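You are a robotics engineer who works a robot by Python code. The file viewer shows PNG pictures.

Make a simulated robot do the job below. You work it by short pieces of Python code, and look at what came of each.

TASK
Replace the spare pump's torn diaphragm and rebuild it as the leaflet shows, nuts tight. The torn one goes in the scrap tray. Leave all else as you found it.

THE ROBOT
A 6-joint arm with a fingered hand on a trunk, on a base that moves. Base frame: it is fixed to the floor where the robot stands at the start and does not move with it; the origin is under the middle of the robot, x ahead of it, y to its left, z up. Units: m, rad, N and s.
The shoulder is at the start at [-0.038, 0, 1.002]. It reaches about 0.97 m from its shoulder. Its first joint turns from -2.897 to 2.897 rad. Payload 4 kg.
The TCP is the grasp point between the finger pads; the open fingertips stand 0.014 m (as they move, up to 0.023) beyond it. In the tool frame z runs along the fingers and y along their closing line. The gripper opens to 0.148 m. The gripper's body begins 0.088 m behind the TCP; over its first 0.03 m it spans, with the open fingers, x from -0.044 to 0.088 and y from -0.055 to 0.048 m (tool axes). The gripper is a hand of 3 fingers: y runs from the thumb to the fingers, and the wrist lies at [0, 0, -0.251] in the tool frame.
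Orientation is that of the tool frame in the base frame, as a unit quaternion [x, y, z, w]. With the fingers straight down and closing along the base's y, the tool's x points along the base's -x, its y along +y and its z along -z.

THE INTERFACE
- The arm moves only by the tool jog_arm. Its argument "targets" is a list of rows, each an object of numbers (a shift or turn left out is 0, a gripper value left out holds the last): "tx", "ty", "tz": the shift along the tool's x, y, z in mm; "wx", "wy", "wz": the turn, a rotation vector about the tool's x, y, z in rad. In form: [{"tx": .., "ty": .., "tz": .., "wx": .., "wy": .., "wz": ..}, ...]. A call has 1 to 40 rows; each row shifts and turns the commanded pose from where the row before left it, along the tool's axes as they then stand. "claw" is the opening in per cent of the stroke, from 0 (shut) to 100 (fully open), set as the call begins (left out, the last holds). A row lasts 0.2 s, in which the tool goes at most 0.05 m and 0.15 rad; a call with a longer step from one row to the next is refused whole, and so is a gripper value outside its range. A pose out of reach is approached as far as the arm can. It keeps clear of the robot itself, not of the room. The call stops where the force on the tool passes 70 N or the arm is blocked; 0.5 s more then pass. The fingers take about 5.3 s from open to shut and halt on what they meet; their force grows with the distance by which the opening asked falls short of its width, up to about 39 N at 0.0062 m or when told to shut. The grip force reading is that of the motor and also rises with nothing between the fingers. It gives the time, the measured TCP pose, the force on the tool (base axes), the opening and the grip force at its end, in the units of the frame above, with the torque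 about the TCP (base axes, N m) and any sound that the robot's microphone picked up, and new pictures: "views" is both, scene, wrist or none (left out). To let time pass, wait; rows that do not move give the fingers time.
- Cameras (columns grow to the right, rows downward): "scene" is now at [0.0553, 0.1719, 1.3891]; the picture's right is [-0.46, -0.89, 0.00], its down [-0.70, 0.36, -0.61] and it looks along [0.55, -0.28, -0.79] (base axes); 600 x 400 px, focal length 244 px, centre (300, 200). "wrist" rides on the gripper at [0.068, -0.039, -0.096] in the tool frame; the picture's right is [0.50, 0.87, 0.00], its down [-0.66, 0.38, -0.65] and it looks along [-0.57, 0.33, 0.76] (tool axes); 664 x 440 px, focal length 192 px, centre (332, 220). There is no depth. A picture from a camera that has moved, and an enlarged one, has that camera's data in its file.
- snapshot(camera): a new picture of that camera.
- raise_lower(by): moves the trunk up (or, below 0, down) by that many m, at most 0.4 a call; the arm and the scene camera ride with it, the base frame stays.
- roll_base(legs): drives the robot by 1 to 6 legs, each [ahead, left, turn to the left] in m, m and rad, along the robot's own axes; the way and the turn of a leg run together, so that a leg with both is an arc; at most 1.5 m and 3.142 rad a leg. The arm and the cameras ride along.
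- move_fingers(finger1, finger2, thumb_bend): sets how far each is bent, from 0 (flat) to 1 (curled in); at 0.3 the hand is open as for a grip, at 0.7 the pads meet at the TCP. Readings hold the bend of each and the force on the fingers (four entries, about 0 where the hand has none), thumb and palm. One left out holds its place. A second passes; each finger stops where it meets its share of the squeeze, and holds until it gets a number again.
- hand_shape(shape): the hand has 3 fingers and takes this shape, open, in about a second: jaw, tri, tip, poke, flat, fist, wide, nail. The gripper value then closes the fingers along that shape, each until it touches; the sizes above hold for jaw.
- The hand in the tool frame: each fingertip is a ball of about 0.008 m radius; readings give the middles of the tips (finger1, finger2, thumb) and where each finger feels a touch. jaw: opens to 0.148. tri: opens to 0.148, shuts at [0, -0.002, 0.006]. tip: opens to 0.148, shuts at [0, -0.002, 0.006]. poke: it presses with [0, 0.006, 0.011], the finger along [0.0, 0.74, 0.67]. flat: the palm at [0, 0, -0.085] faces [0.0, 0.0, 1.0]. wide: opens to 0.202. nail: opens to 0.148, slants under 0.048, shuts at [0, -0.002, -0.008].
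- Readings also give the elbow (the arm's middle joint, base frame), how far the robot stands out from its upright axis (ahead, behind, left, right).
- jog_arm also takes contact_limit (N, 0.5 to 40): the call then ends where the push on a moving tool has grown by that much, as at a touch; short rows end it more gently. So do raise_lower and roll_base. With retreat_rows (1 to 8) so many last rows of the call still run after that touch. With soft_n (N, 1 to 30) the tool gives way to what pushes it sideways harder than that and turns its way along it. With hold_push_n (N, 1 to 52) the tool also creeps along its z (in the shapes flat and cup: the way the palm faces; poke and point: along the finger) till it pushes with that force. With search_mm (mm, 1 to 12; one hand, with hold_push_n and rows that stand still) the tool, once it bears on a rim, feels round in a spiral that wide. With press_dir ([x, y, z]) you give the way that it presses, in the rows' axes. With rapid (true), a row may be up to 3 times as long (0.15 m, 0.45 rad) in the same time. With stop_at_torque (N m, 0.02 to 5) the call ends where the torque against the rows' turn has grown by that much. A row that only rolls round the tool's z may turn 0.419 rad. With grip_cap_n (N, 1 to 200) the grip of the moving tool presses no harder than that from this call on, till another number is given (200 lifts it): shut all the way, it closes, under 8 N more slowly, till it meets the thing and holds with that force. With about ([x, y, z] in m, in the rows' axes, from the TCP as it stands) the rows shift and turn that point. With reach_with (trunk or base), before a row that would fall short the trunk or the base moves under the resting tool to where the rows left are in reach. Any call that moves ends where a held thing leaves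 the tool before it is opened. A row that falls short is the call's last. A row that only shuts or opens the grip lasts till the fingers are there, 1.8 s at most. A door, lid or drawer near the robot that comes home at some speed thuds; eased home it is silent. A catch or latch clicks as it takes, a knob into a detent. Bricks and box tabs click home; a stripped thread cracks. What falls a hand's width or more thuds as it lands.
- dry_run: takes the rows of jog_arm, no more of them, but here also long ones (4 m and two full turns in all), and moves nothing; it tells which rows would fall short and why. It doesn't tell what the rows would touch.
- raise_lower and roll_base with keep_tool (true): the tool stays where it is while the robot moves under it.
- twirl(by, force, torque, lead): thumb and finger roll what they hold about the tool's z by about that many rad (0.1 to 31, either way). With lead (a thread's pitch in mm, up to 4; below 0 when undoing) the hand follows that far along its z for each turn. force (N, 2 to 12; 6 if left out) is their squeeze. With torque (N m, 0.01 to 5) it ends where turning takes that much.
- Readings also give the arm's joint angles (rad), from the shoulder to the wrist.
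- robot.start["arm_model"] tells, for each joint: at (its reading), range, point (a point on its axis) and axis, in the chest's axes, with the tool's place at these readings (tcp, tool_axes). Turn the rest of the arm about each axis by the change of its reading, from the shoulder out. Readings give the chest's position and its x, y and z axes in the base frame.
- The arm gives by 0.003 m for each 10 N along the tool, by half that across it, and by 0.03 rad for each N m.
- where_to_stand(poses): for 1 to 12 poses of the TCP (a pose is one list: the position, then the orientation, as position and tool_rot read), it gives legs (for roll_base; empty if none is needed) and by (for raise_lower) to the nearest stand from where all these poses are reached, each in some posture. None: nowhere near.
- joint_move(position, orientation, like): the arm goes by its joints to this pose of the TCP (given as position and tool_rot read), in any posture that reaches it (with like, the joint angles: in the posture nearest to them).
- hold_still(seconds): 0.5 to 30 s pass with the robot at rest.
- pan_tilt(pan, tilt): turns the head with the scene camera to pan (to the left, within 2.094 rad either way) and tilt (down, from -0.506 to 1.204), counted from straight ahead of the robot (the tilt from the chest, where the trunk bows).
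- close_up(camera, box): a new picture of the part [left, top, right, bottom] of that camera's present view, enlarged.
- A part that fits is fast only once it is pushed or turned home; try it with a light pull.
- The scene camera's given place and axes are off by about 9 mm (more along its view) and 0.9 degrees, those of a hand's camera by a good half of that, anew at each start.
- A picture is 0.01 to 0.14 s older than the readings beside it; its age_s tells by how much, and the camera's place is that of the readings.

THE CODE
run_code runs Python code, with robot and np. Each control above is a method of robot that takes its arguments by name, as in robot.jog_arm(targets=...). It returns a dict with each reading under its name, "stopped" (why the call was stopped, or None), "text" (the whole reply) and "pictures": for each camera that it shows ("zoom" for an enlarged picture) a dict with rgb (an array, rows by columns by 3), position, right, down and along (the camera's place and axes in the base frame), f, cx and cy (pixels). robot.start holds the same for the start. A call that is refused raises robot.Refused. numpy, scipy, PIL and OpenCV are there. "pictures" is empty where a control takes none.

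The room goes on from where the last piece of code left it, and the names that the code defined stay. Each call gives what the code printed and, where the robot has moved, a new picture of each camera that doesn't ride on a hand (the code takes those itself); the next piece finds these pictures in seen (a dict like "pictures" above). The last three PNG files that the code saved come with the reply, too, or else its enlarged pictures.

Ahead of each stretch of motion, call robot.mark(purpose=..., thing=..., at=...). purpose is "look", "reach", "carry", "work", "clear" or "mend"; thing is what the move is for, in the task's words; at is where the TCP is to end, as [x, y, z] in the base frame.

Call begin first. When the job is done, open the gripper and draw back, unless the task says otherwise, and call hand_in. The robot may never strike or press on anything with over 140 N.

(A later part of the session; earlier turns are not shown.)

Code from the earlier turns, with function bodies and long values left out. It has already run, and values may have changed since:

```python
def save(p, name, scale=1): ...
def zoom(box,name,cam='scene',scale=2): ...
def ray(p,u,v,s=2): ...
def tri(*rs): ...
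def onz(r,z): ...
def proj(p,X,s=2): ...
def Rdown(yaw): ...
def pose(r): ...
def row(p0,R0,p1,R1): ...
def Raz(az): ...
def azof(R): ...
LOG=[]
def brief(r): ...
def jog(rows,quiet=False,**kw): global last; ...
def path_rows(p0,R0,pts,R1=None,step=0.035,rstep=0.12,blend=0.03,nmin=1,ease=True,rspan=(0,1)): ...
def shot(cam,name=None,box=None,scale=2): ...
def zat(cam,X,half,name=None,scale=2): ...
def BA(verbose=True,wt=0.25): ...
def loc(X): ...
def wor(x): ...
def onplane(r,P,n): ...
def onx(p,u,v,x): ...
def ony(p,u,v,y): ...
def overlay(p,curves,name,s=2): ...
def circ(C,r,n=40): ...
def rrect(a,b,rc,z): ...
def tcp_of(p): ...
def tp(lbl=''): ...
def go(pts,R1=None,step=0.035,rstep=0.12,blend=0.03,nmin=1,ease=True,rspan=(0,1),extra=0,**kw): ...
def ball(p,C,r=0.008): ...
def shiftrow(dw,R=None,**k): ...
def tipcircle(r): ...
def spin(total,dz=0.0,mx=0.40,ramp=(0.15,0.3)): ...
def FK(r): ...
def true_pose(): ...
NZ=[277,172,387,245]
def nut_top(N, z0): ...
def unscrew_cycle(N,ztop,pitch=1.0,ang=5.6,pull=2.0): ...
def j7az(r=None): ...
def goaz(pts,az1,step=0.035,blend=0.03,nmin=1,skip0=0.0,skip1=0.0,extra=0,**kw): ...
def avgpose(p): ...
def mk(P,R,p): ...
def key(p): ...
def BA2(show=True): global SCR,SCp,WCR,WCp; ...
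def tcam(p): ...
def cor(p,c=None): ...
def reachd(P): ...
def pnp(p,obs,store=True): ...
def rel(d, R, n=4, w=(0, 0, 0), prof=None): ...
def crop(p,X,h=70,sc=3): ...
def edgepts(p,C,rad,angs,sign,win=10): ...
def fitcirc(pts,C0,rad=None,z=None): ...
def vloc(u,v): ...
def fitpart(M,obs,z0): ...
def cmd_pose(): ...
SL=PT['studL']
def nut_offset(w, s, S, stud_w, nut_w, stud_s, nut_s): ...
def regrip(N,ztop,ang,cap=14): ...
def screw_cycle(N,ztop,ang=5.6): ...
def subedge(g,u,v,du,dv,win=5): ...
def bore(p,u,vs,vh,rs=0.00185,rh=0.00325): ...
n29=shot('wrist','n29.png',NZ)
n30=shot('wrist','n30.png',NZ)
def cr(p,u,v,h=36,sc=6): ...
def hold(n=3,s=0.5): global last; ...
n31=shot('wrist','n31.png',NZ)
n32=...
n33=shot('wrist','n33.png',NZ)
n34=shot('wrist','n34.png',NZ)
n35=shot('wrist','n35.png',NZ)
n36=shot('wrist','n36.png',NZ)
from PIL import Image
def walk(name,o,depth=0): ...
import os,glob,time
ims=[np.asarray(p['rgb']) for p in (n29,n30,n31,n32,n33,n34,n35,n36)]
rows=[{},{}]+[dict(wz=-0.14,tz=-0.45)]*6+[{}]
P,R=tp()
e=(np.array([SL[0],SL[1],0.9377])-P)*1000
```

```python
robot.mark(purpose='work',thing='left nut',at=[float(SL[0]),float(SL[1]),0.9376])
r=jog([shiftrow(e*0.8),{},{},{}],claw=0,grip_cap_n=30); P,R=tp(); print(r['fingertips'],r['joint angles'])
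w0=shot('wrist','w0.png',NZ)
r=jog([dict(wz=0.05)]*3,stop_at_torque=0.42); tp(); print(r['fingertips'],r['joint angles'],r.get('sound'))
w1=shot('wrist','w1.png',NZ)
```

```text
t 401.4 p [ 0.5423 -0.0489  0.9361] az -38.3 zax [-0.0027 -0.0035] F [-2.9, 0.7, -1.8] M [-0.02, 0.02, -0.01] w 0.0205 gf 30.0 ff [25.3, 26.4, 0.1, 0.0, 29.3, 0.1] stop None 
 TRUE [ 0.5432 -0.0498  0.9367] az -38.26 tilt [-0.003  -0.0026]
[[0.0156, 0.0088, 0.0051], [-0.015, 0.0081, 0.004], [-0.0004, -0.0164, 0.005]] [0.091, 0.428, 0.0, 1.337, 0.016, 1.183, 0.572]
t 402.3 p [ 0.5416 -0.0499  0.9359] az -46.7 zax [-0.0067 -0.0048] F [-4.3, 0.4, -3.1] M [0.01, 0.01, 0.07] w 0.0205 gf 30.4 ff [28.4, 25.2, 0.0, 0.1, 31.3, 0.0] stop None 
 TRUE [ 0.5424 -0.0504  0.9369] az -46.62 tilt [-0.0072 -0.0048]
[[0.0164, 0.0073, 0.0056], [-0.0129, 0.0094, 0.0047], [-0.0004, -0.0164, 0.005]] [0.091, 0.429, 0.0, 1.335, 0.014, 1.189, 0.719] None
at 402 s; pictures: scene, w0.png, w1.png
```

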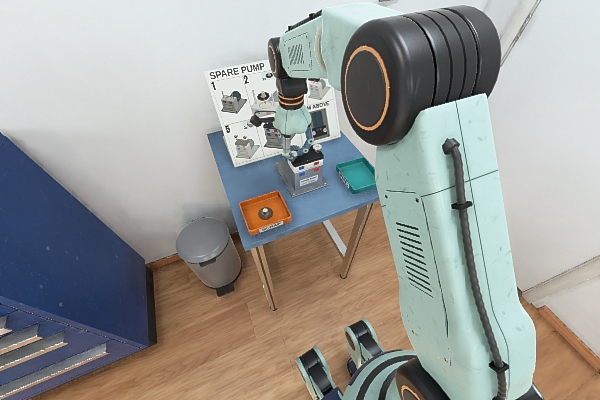

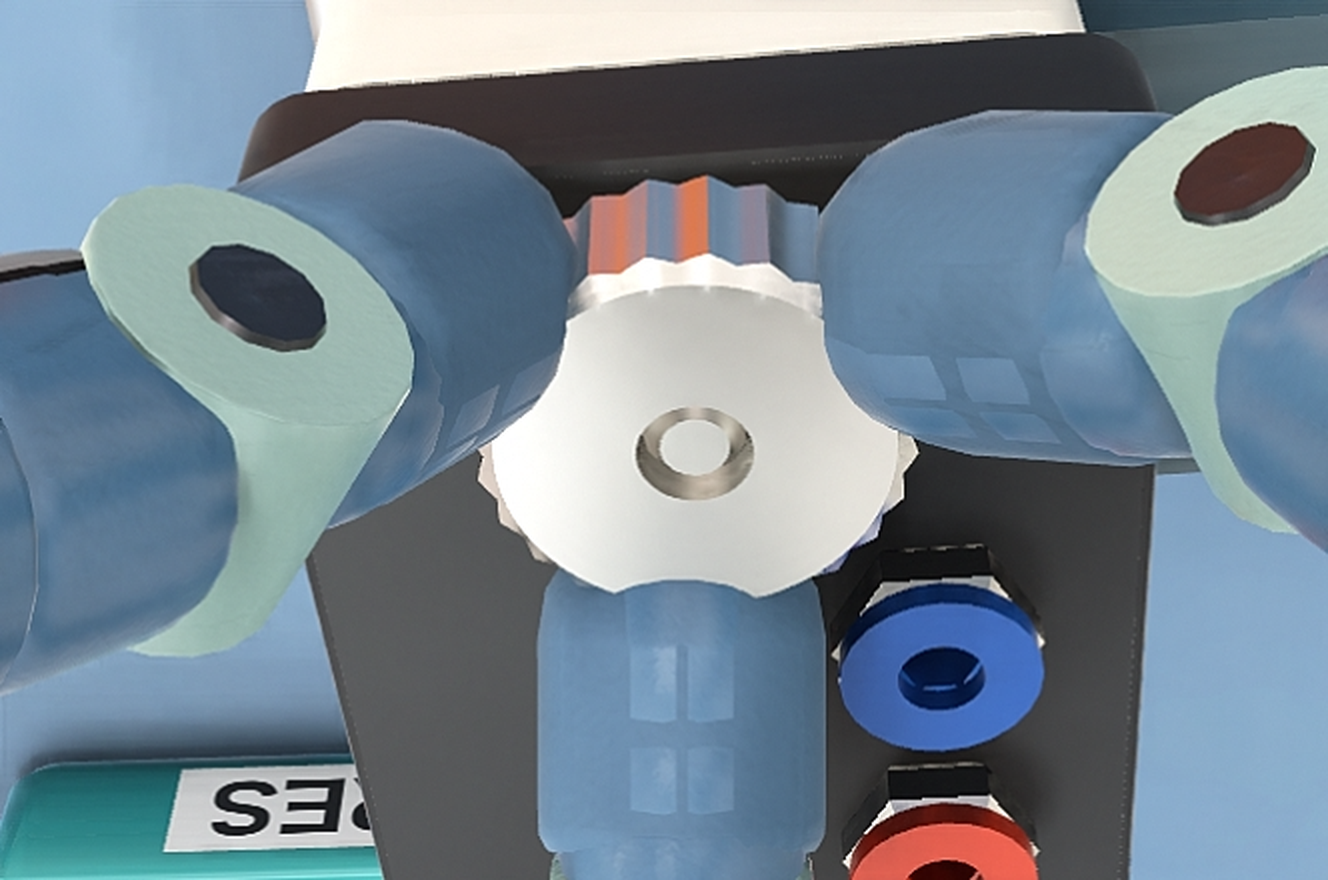

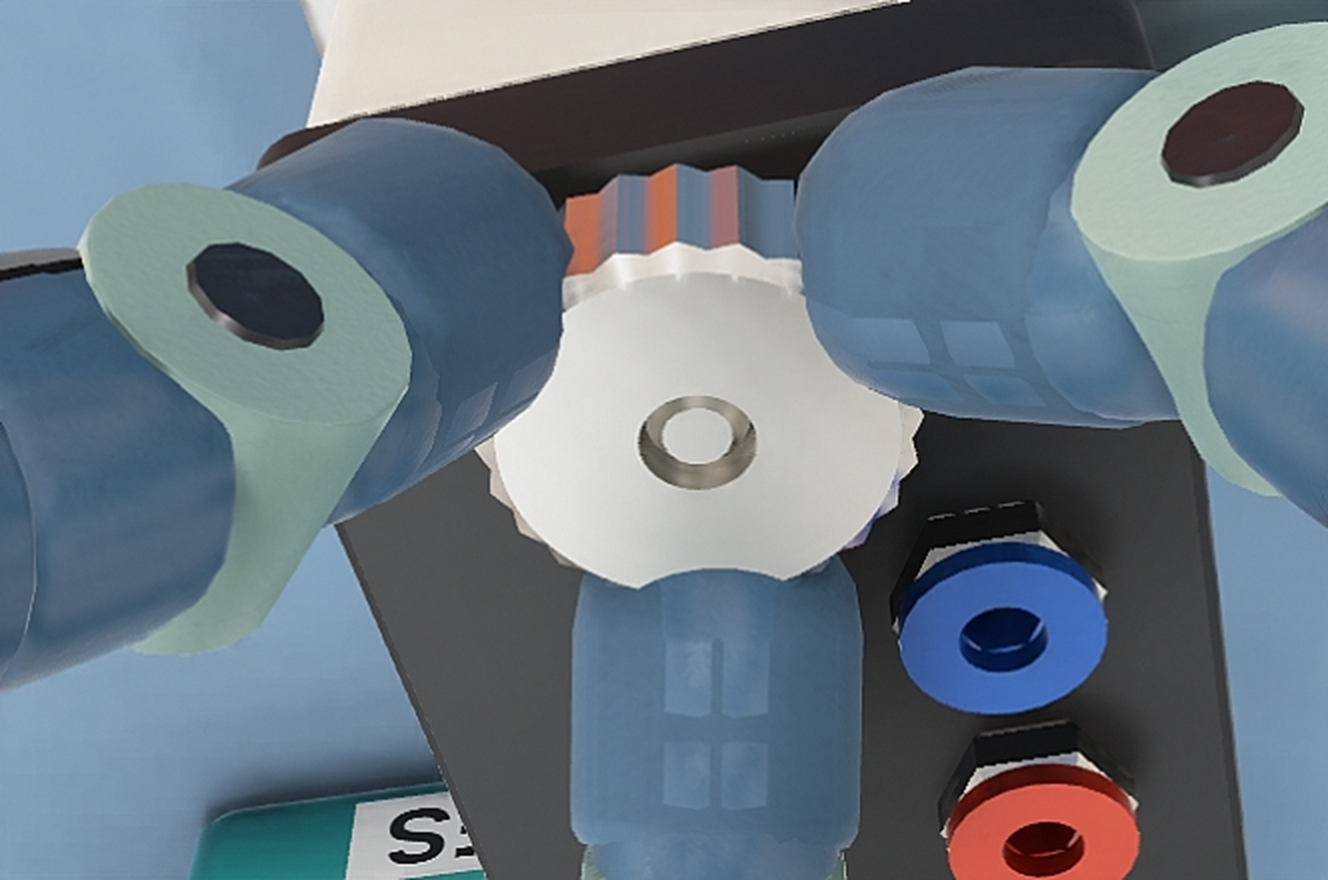

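```python
r=hold(1,1.5); print(r['t'],r['force'],r['moment'],r['finger forces'],r['fingertips'])
w0=shot('wrist','w0.png',NZ)
r=jog([dict(wz=0.03)]*2,stop_at_torque=0.35); tp(); print(r['fingertips'],r['joint angles'],r.get('sound'))
w1=shot('wrist','w1.png',NZ); print(r['text'])
```

```text
Mz [0.15] 0.15
403.8 [-3.9, 0.8, -1.9] [-0.02, 0.03, 0.15] [28.2, 26.7, 0.1, 0.1, 31.6, 0.1] [[0.0164, 0.0073, 0.0056], [-0.013, 0.0091, 0.0048], [-0.0004, -0.0164, 0.005]]
t 404.5 p [ 0.5416 -0.0499  0.9359] az -49.5 zax [-0.0044  0.0005] F [-3.0, 0.7, -2.7] M [0.02, 0.05, 0.24] w 0.0205 gf 29.8 ff [28.9, 26.4, 0.0, 0.0, 32.5, 0.0] stop None 
 TRUE [ 0.5427 -0.0503  0.9364] az -49.55 tilt [-0.0044  0.0005]
[[0.0164, 0.0073, 0.0056], [-0.013, 0.0091, 0.0048], [-0.0004, -0.0164, 0.005]] [0.093, 0.428, 0.0, 1.337, 0.019, 1.185, 0.766] None
t: 404.5
position: [0.5416, -0.0499, 0.9359]
tool_rot: [0.938, 0.346, -0.002, -0.001]
force: [-3.0, 0.7, -2.7]
moment: [0.02, 0.05, 0.24]
grip_width: 0.0205
grip_force: 29.8
shape: tip
bend: [0.65, 0.66, 0.65]
finger forces: [28.9, 26.4, 0.0, 0.0, 32.5, 0.0]
fingertips: [[0.0164, 0.0073, 0.0056], [-0.013, 0.0091, 0.0048], [-0.0004, -0.0164, 0.005]]
touch: [[0.0114, 0.0042, 0.0052], [-0.0103, 0.007, 0.0055], [0.0012, -0.0117, 0.0052]]
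joint angles: [0.093, 0.428, 0.0, 1.337, 0.019, 1.185, 0.766]
elbow: [0.2124, -0.0177, 1.2827]
joints allow a turn about the tool's z of: [2.094, -3.665]
trunk travel left (down, up): [-0.151, 0.166]
robot x, y, heading: [0.0016, 0.0011, 0.0]
stands out: [0.603, 0.316, 0.356, 0.26]
chest position: [-0.0668, 0.0004, 1.0089]
chest axes: [[0.9807, 0.0, -0.1955], [-0.0001, 1.0, -0.0001], [0.1955, 0.0001, 0.9807]]
head pan, tilt: [-0.478, 0.909]
at 405 s; pictures: scene, w0.png, w1.png
```

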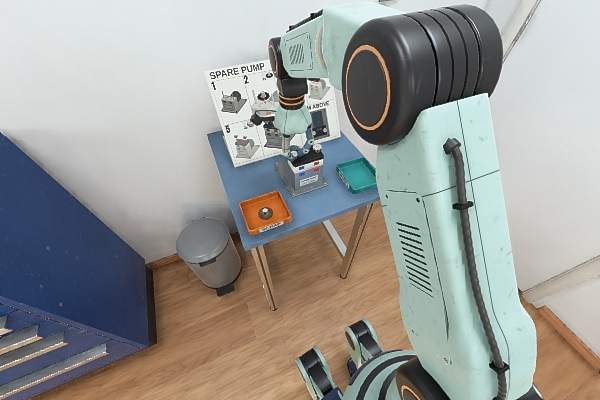

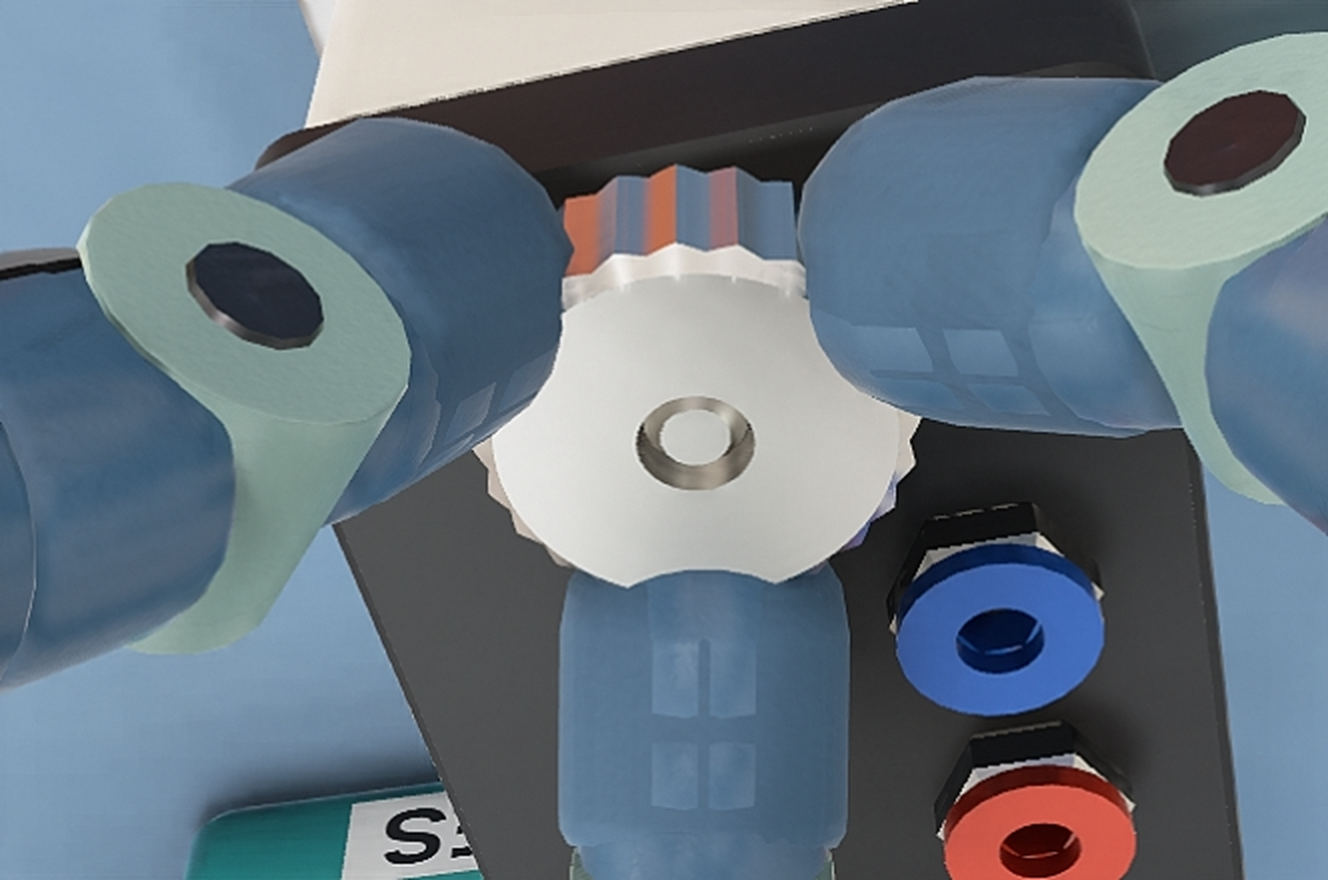

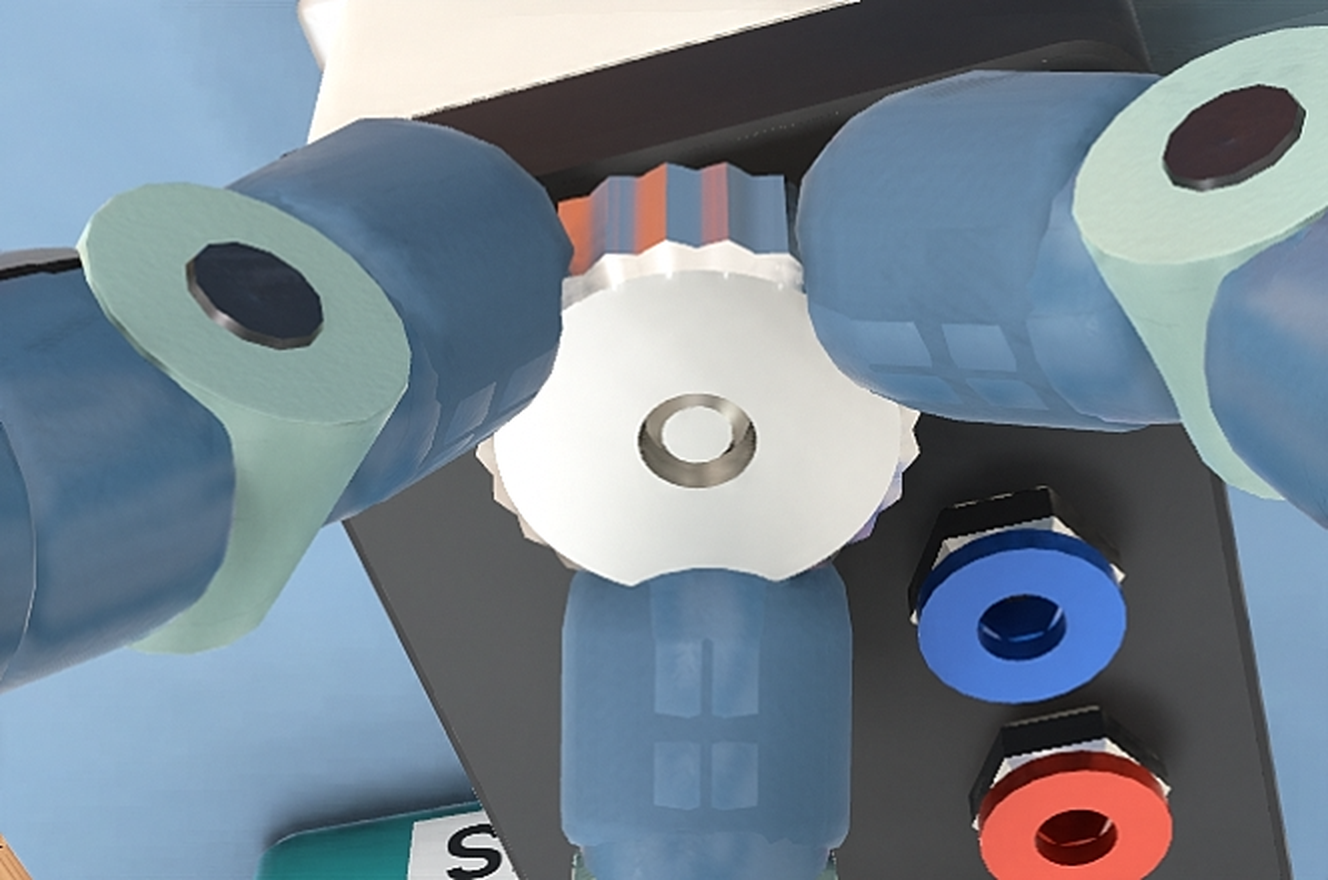

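```python
r=jog([dict(wz=0.015)]*9,stop_at_torque=0.23); tp(); print(r['fingertips'],r['joint angles'],r.get('sound'))
w1=shot('wrist','w1.png',NZ)
```

```text
t 408.4 p [ 0.5419 -0.0497  0.9362] az -57.0 zax [-0.0052 -0.0036] F [-3.0, 1.3, -4.8] M [0.05, 0.02, 0.49] w 0.0205 gf 30.5 ff [27.8, 29.1, 0.0, 0.0, 32.4, 0.0] stop None 
 TRUE [ 0.5429 -0.0508  0.9367] az -57.06 tilt [-0.004  -0.0024]
[[0.0157, 0.0076, 0.0047], [-0.0129, 0.0087, 0.0046], [-0.0004, -0.0164, 0.005]] [0.093, 0.428, 0.0, 1.337, 0.017, 1.185, 0.899] None
at 408 s; pictures: scene, w1.png
```

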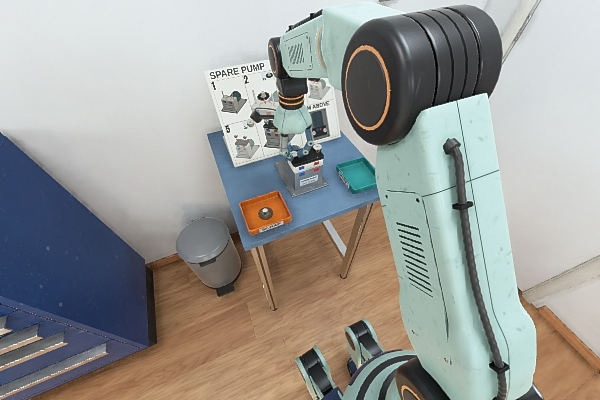

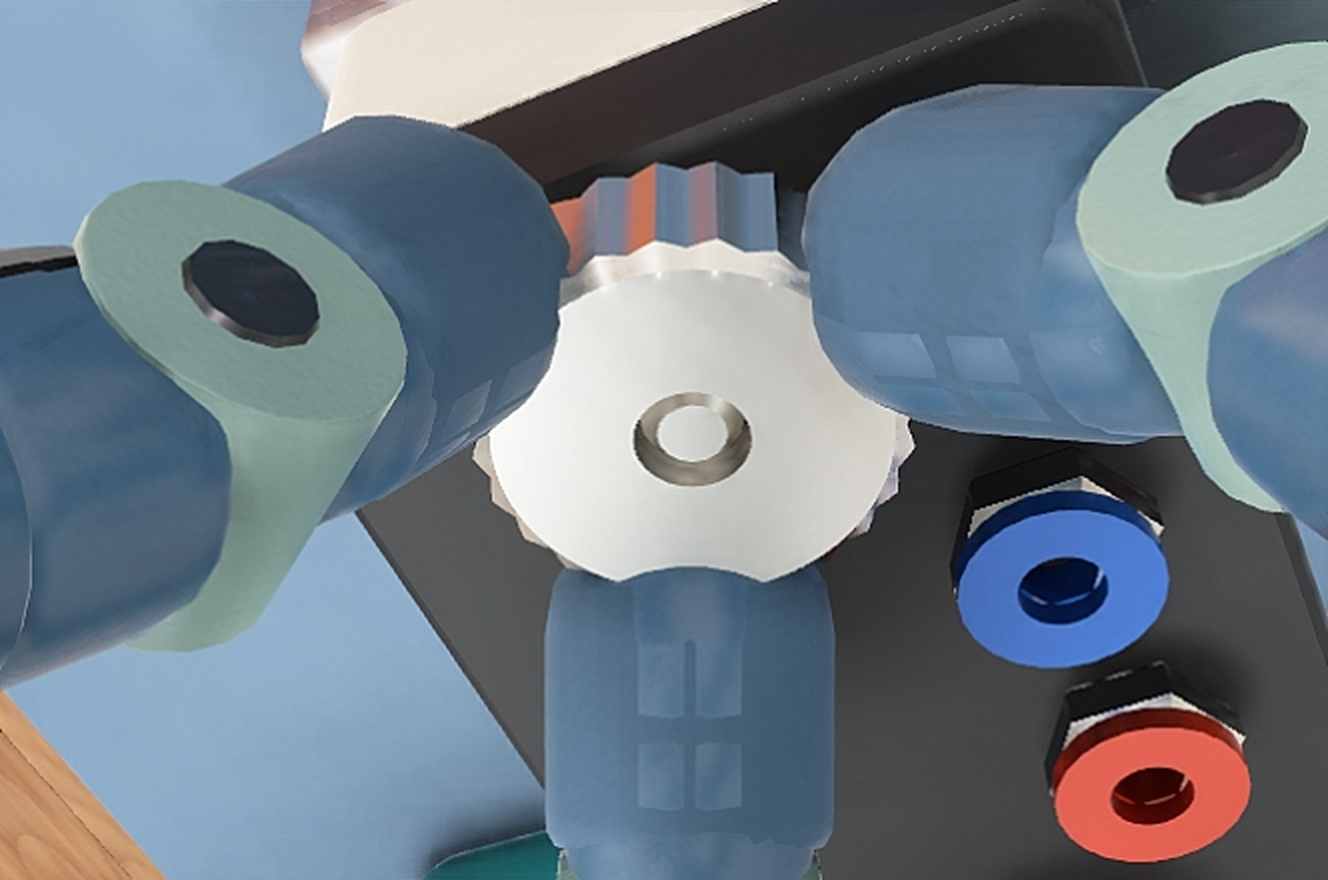

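```python
robot.mark(purpose='clear',thing='spare pump',at=[0.43,-0.17,1.04])
r=jog([{}],claw=26); print(r['fingertips'],r.get('sound'))
if r['grip_width']>0.03 and max(r['finger forces'])<1:
    P0,R=true_pose()
    r=goaz([[P0[0],P0[1],1.01],[0.43,-0.17,1.04]],None,step=0.025,claw=70)
    print(r['fingertips'],r.get('sound'))
s=zat('scene',np.array([0.56,-0.09,0.9]),50,'s1.png'); s2=shot('scene','s2.png',[170,40,470,240]); w=shot('wrist','w1.png')
```

```text
t 410.4 p [ 0.5439 -0.0494  0.9353] az -58.2 zax [-0.0052 -0.0036] F [0.2, -0.4, 0.8] M [0.0, -0.02, -0.01] w 0.04 gf 0.1 ff [0.0, 0.1, 0.1, 0.0, 0.0, 0.0] stop None 
[[0.0241, 0.0145, 0.006], [-0.0239, 0.0147, 0.0051], [0.0006, -0.0272, 0.0055]] None
t 413.3 p [ 0.4296 -0.1693  1.0445] az -58.1 zax [0. 0.] F [-0.1, -0.4, 0.1] M [0.04, 0.02, 0.0] w 0.1013 gf 0.0 ff [0.0, 0.1, 0.0, 0.1, 0.0, 0.0] stop None 
[[0.0516, 0.0295, 0.0063], [-0.0509, 0.0293, 0.0057], [-0.0006, -0.0603, 0.0053]] None
at 413 s; pictures: scene, s1.png, s2.png, w1.png
```

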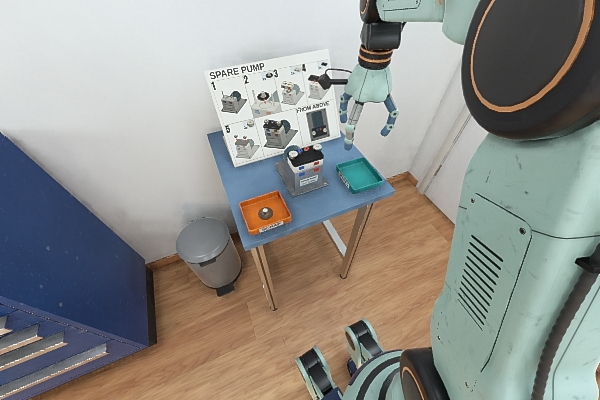

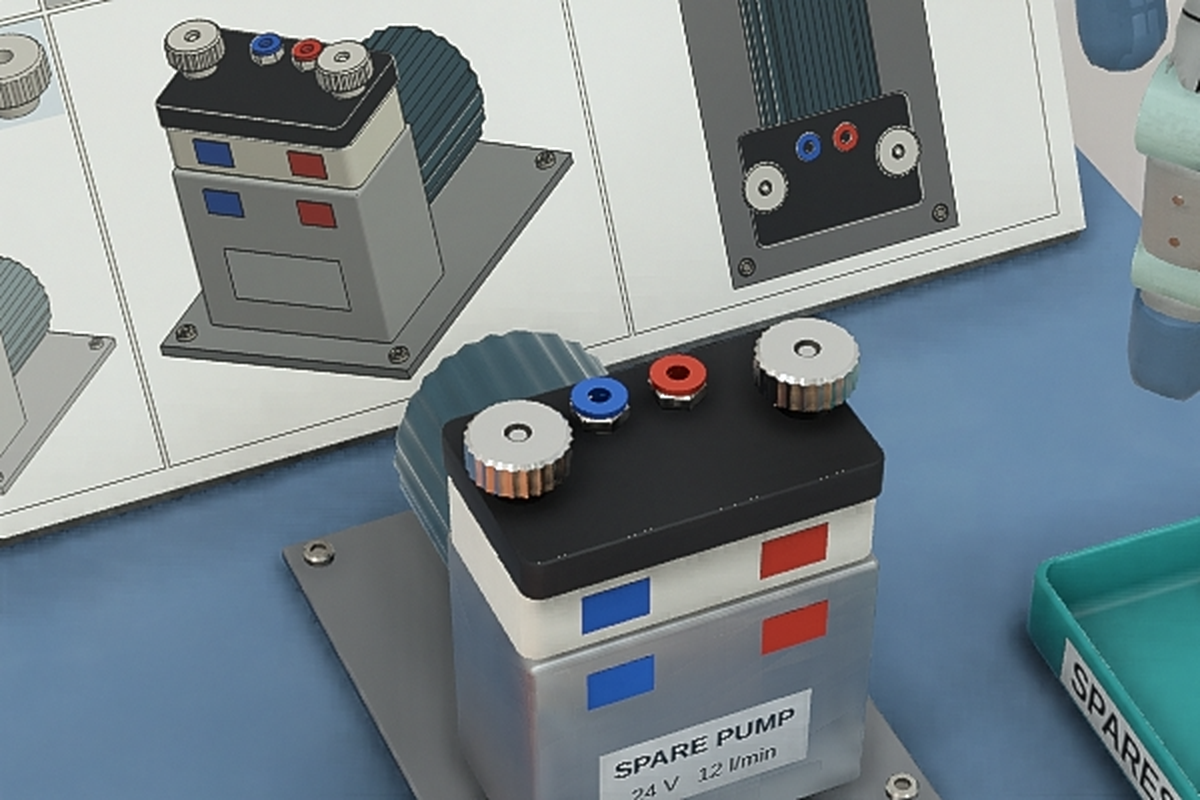

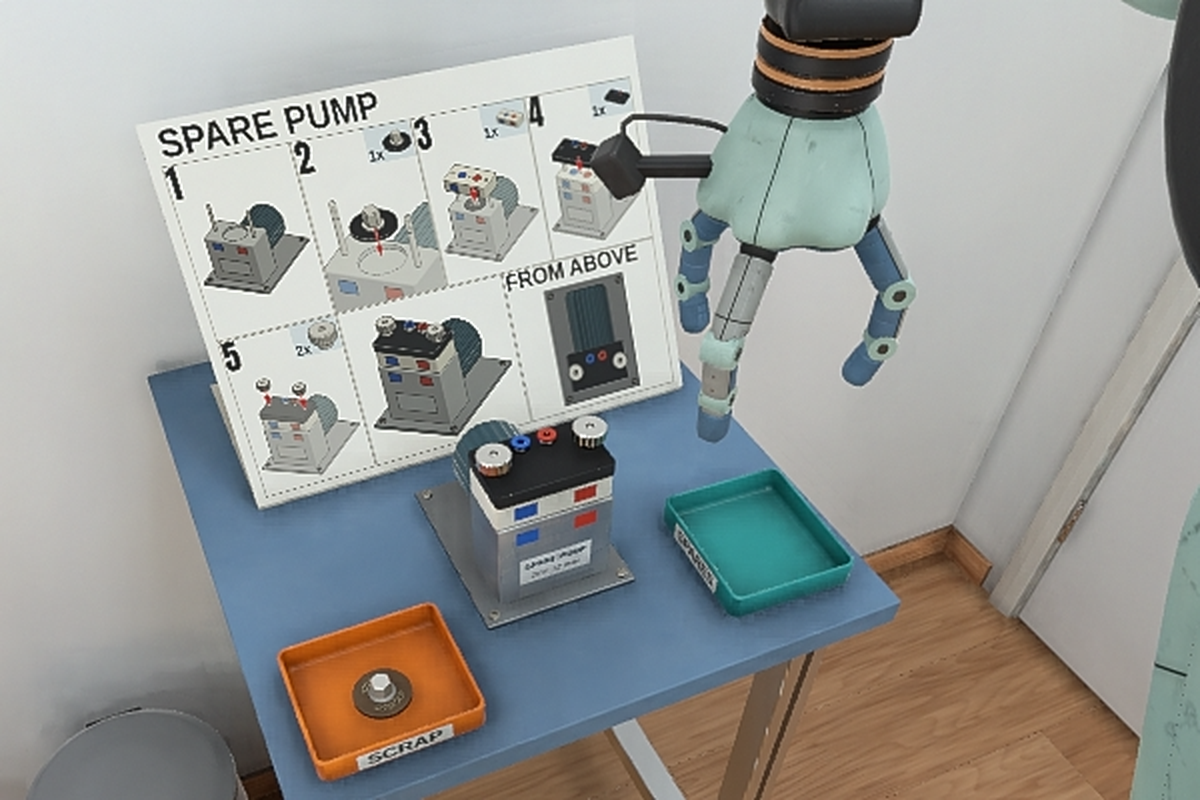

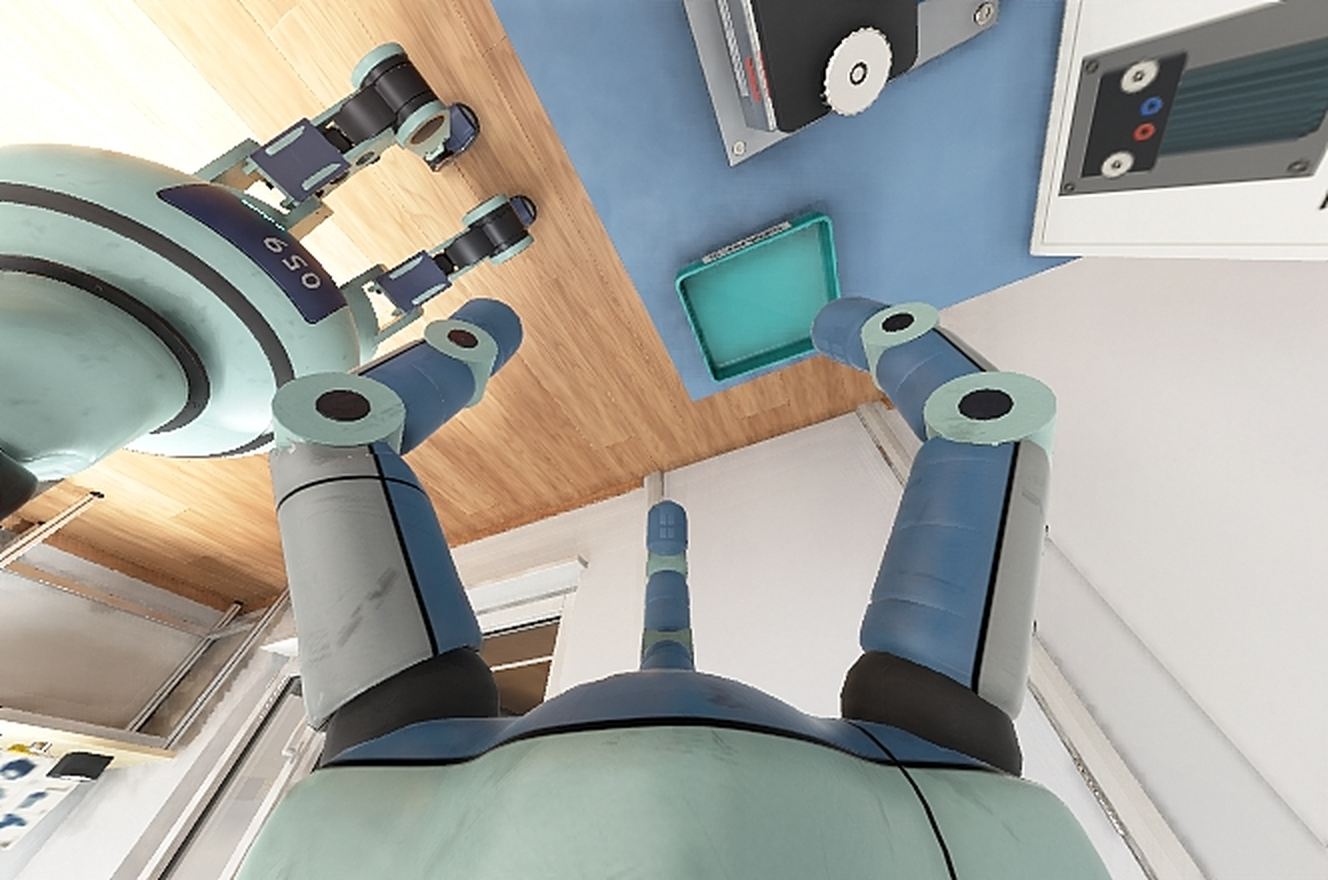

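```python
a=np.asarray(robot.start['pictures']['scene']['rgb']); b=np.asarray(shot('scene')['rgb'])
Image.fromarray(np.hstack([a[30:320,160:420],b[30:320,160:420]]).astype('uint8')).resize((1560,870),Image.BICUBIC).save('cmp2.png')
print([(L['t'],L.get('sound')) for L in LOG if L.get('sound') or 'crack' in L.get('text','') or 'thud' in L.get('text','')])
print(max(np.linalg.norm(L['force']) for L in LOG if L.get('force') is not None))
shot('scene','s3.png',[215,180,315,247])
```

```text
[]
26.532621430985667
at 413 s; pictures: cmp2.png, s3.png
```

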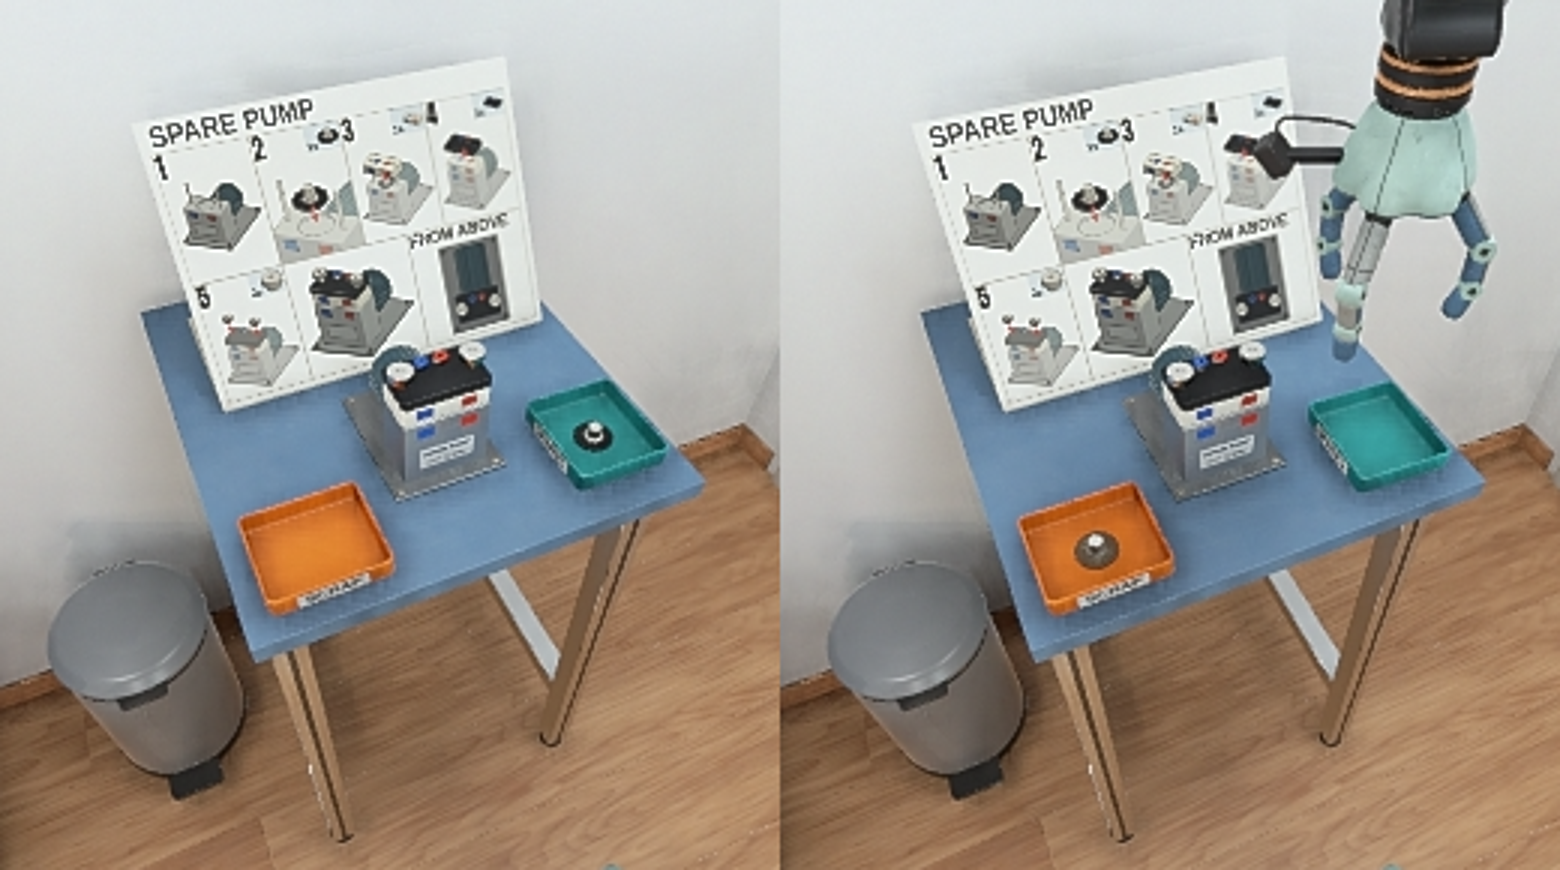

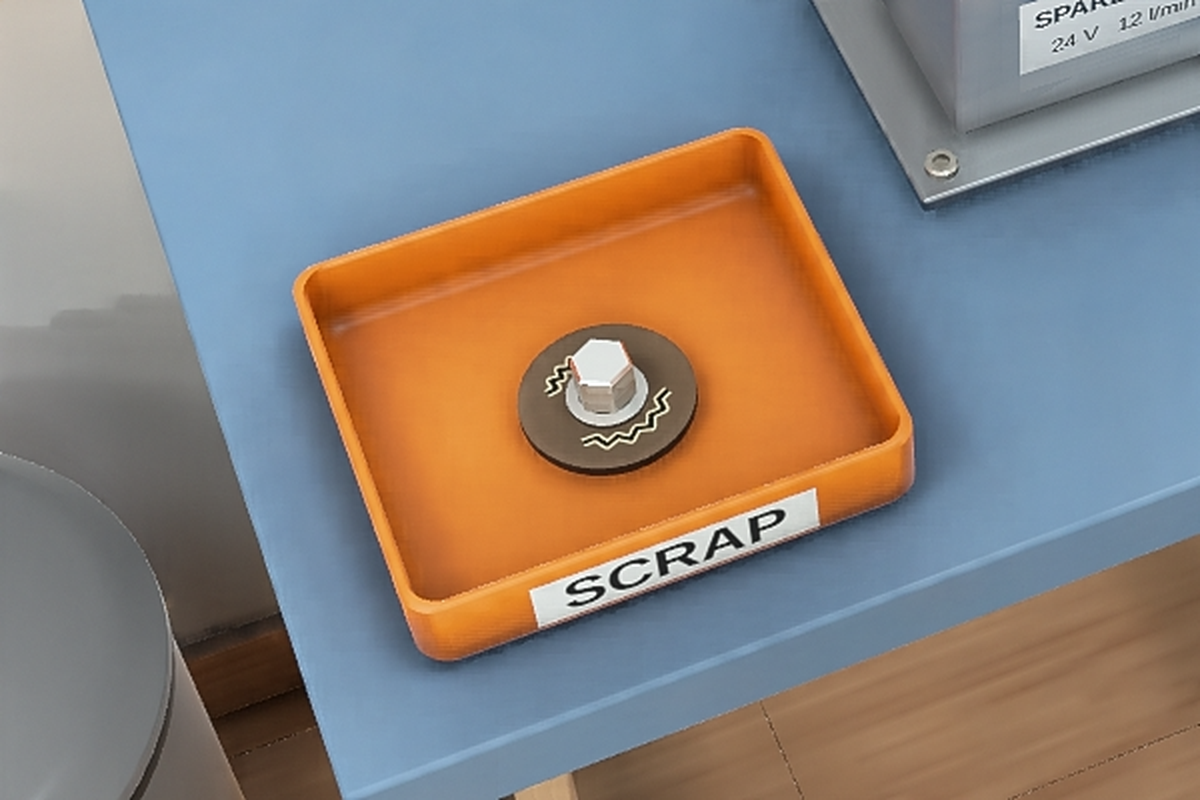

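Request:
hand_in()

```text
Handed in.
```

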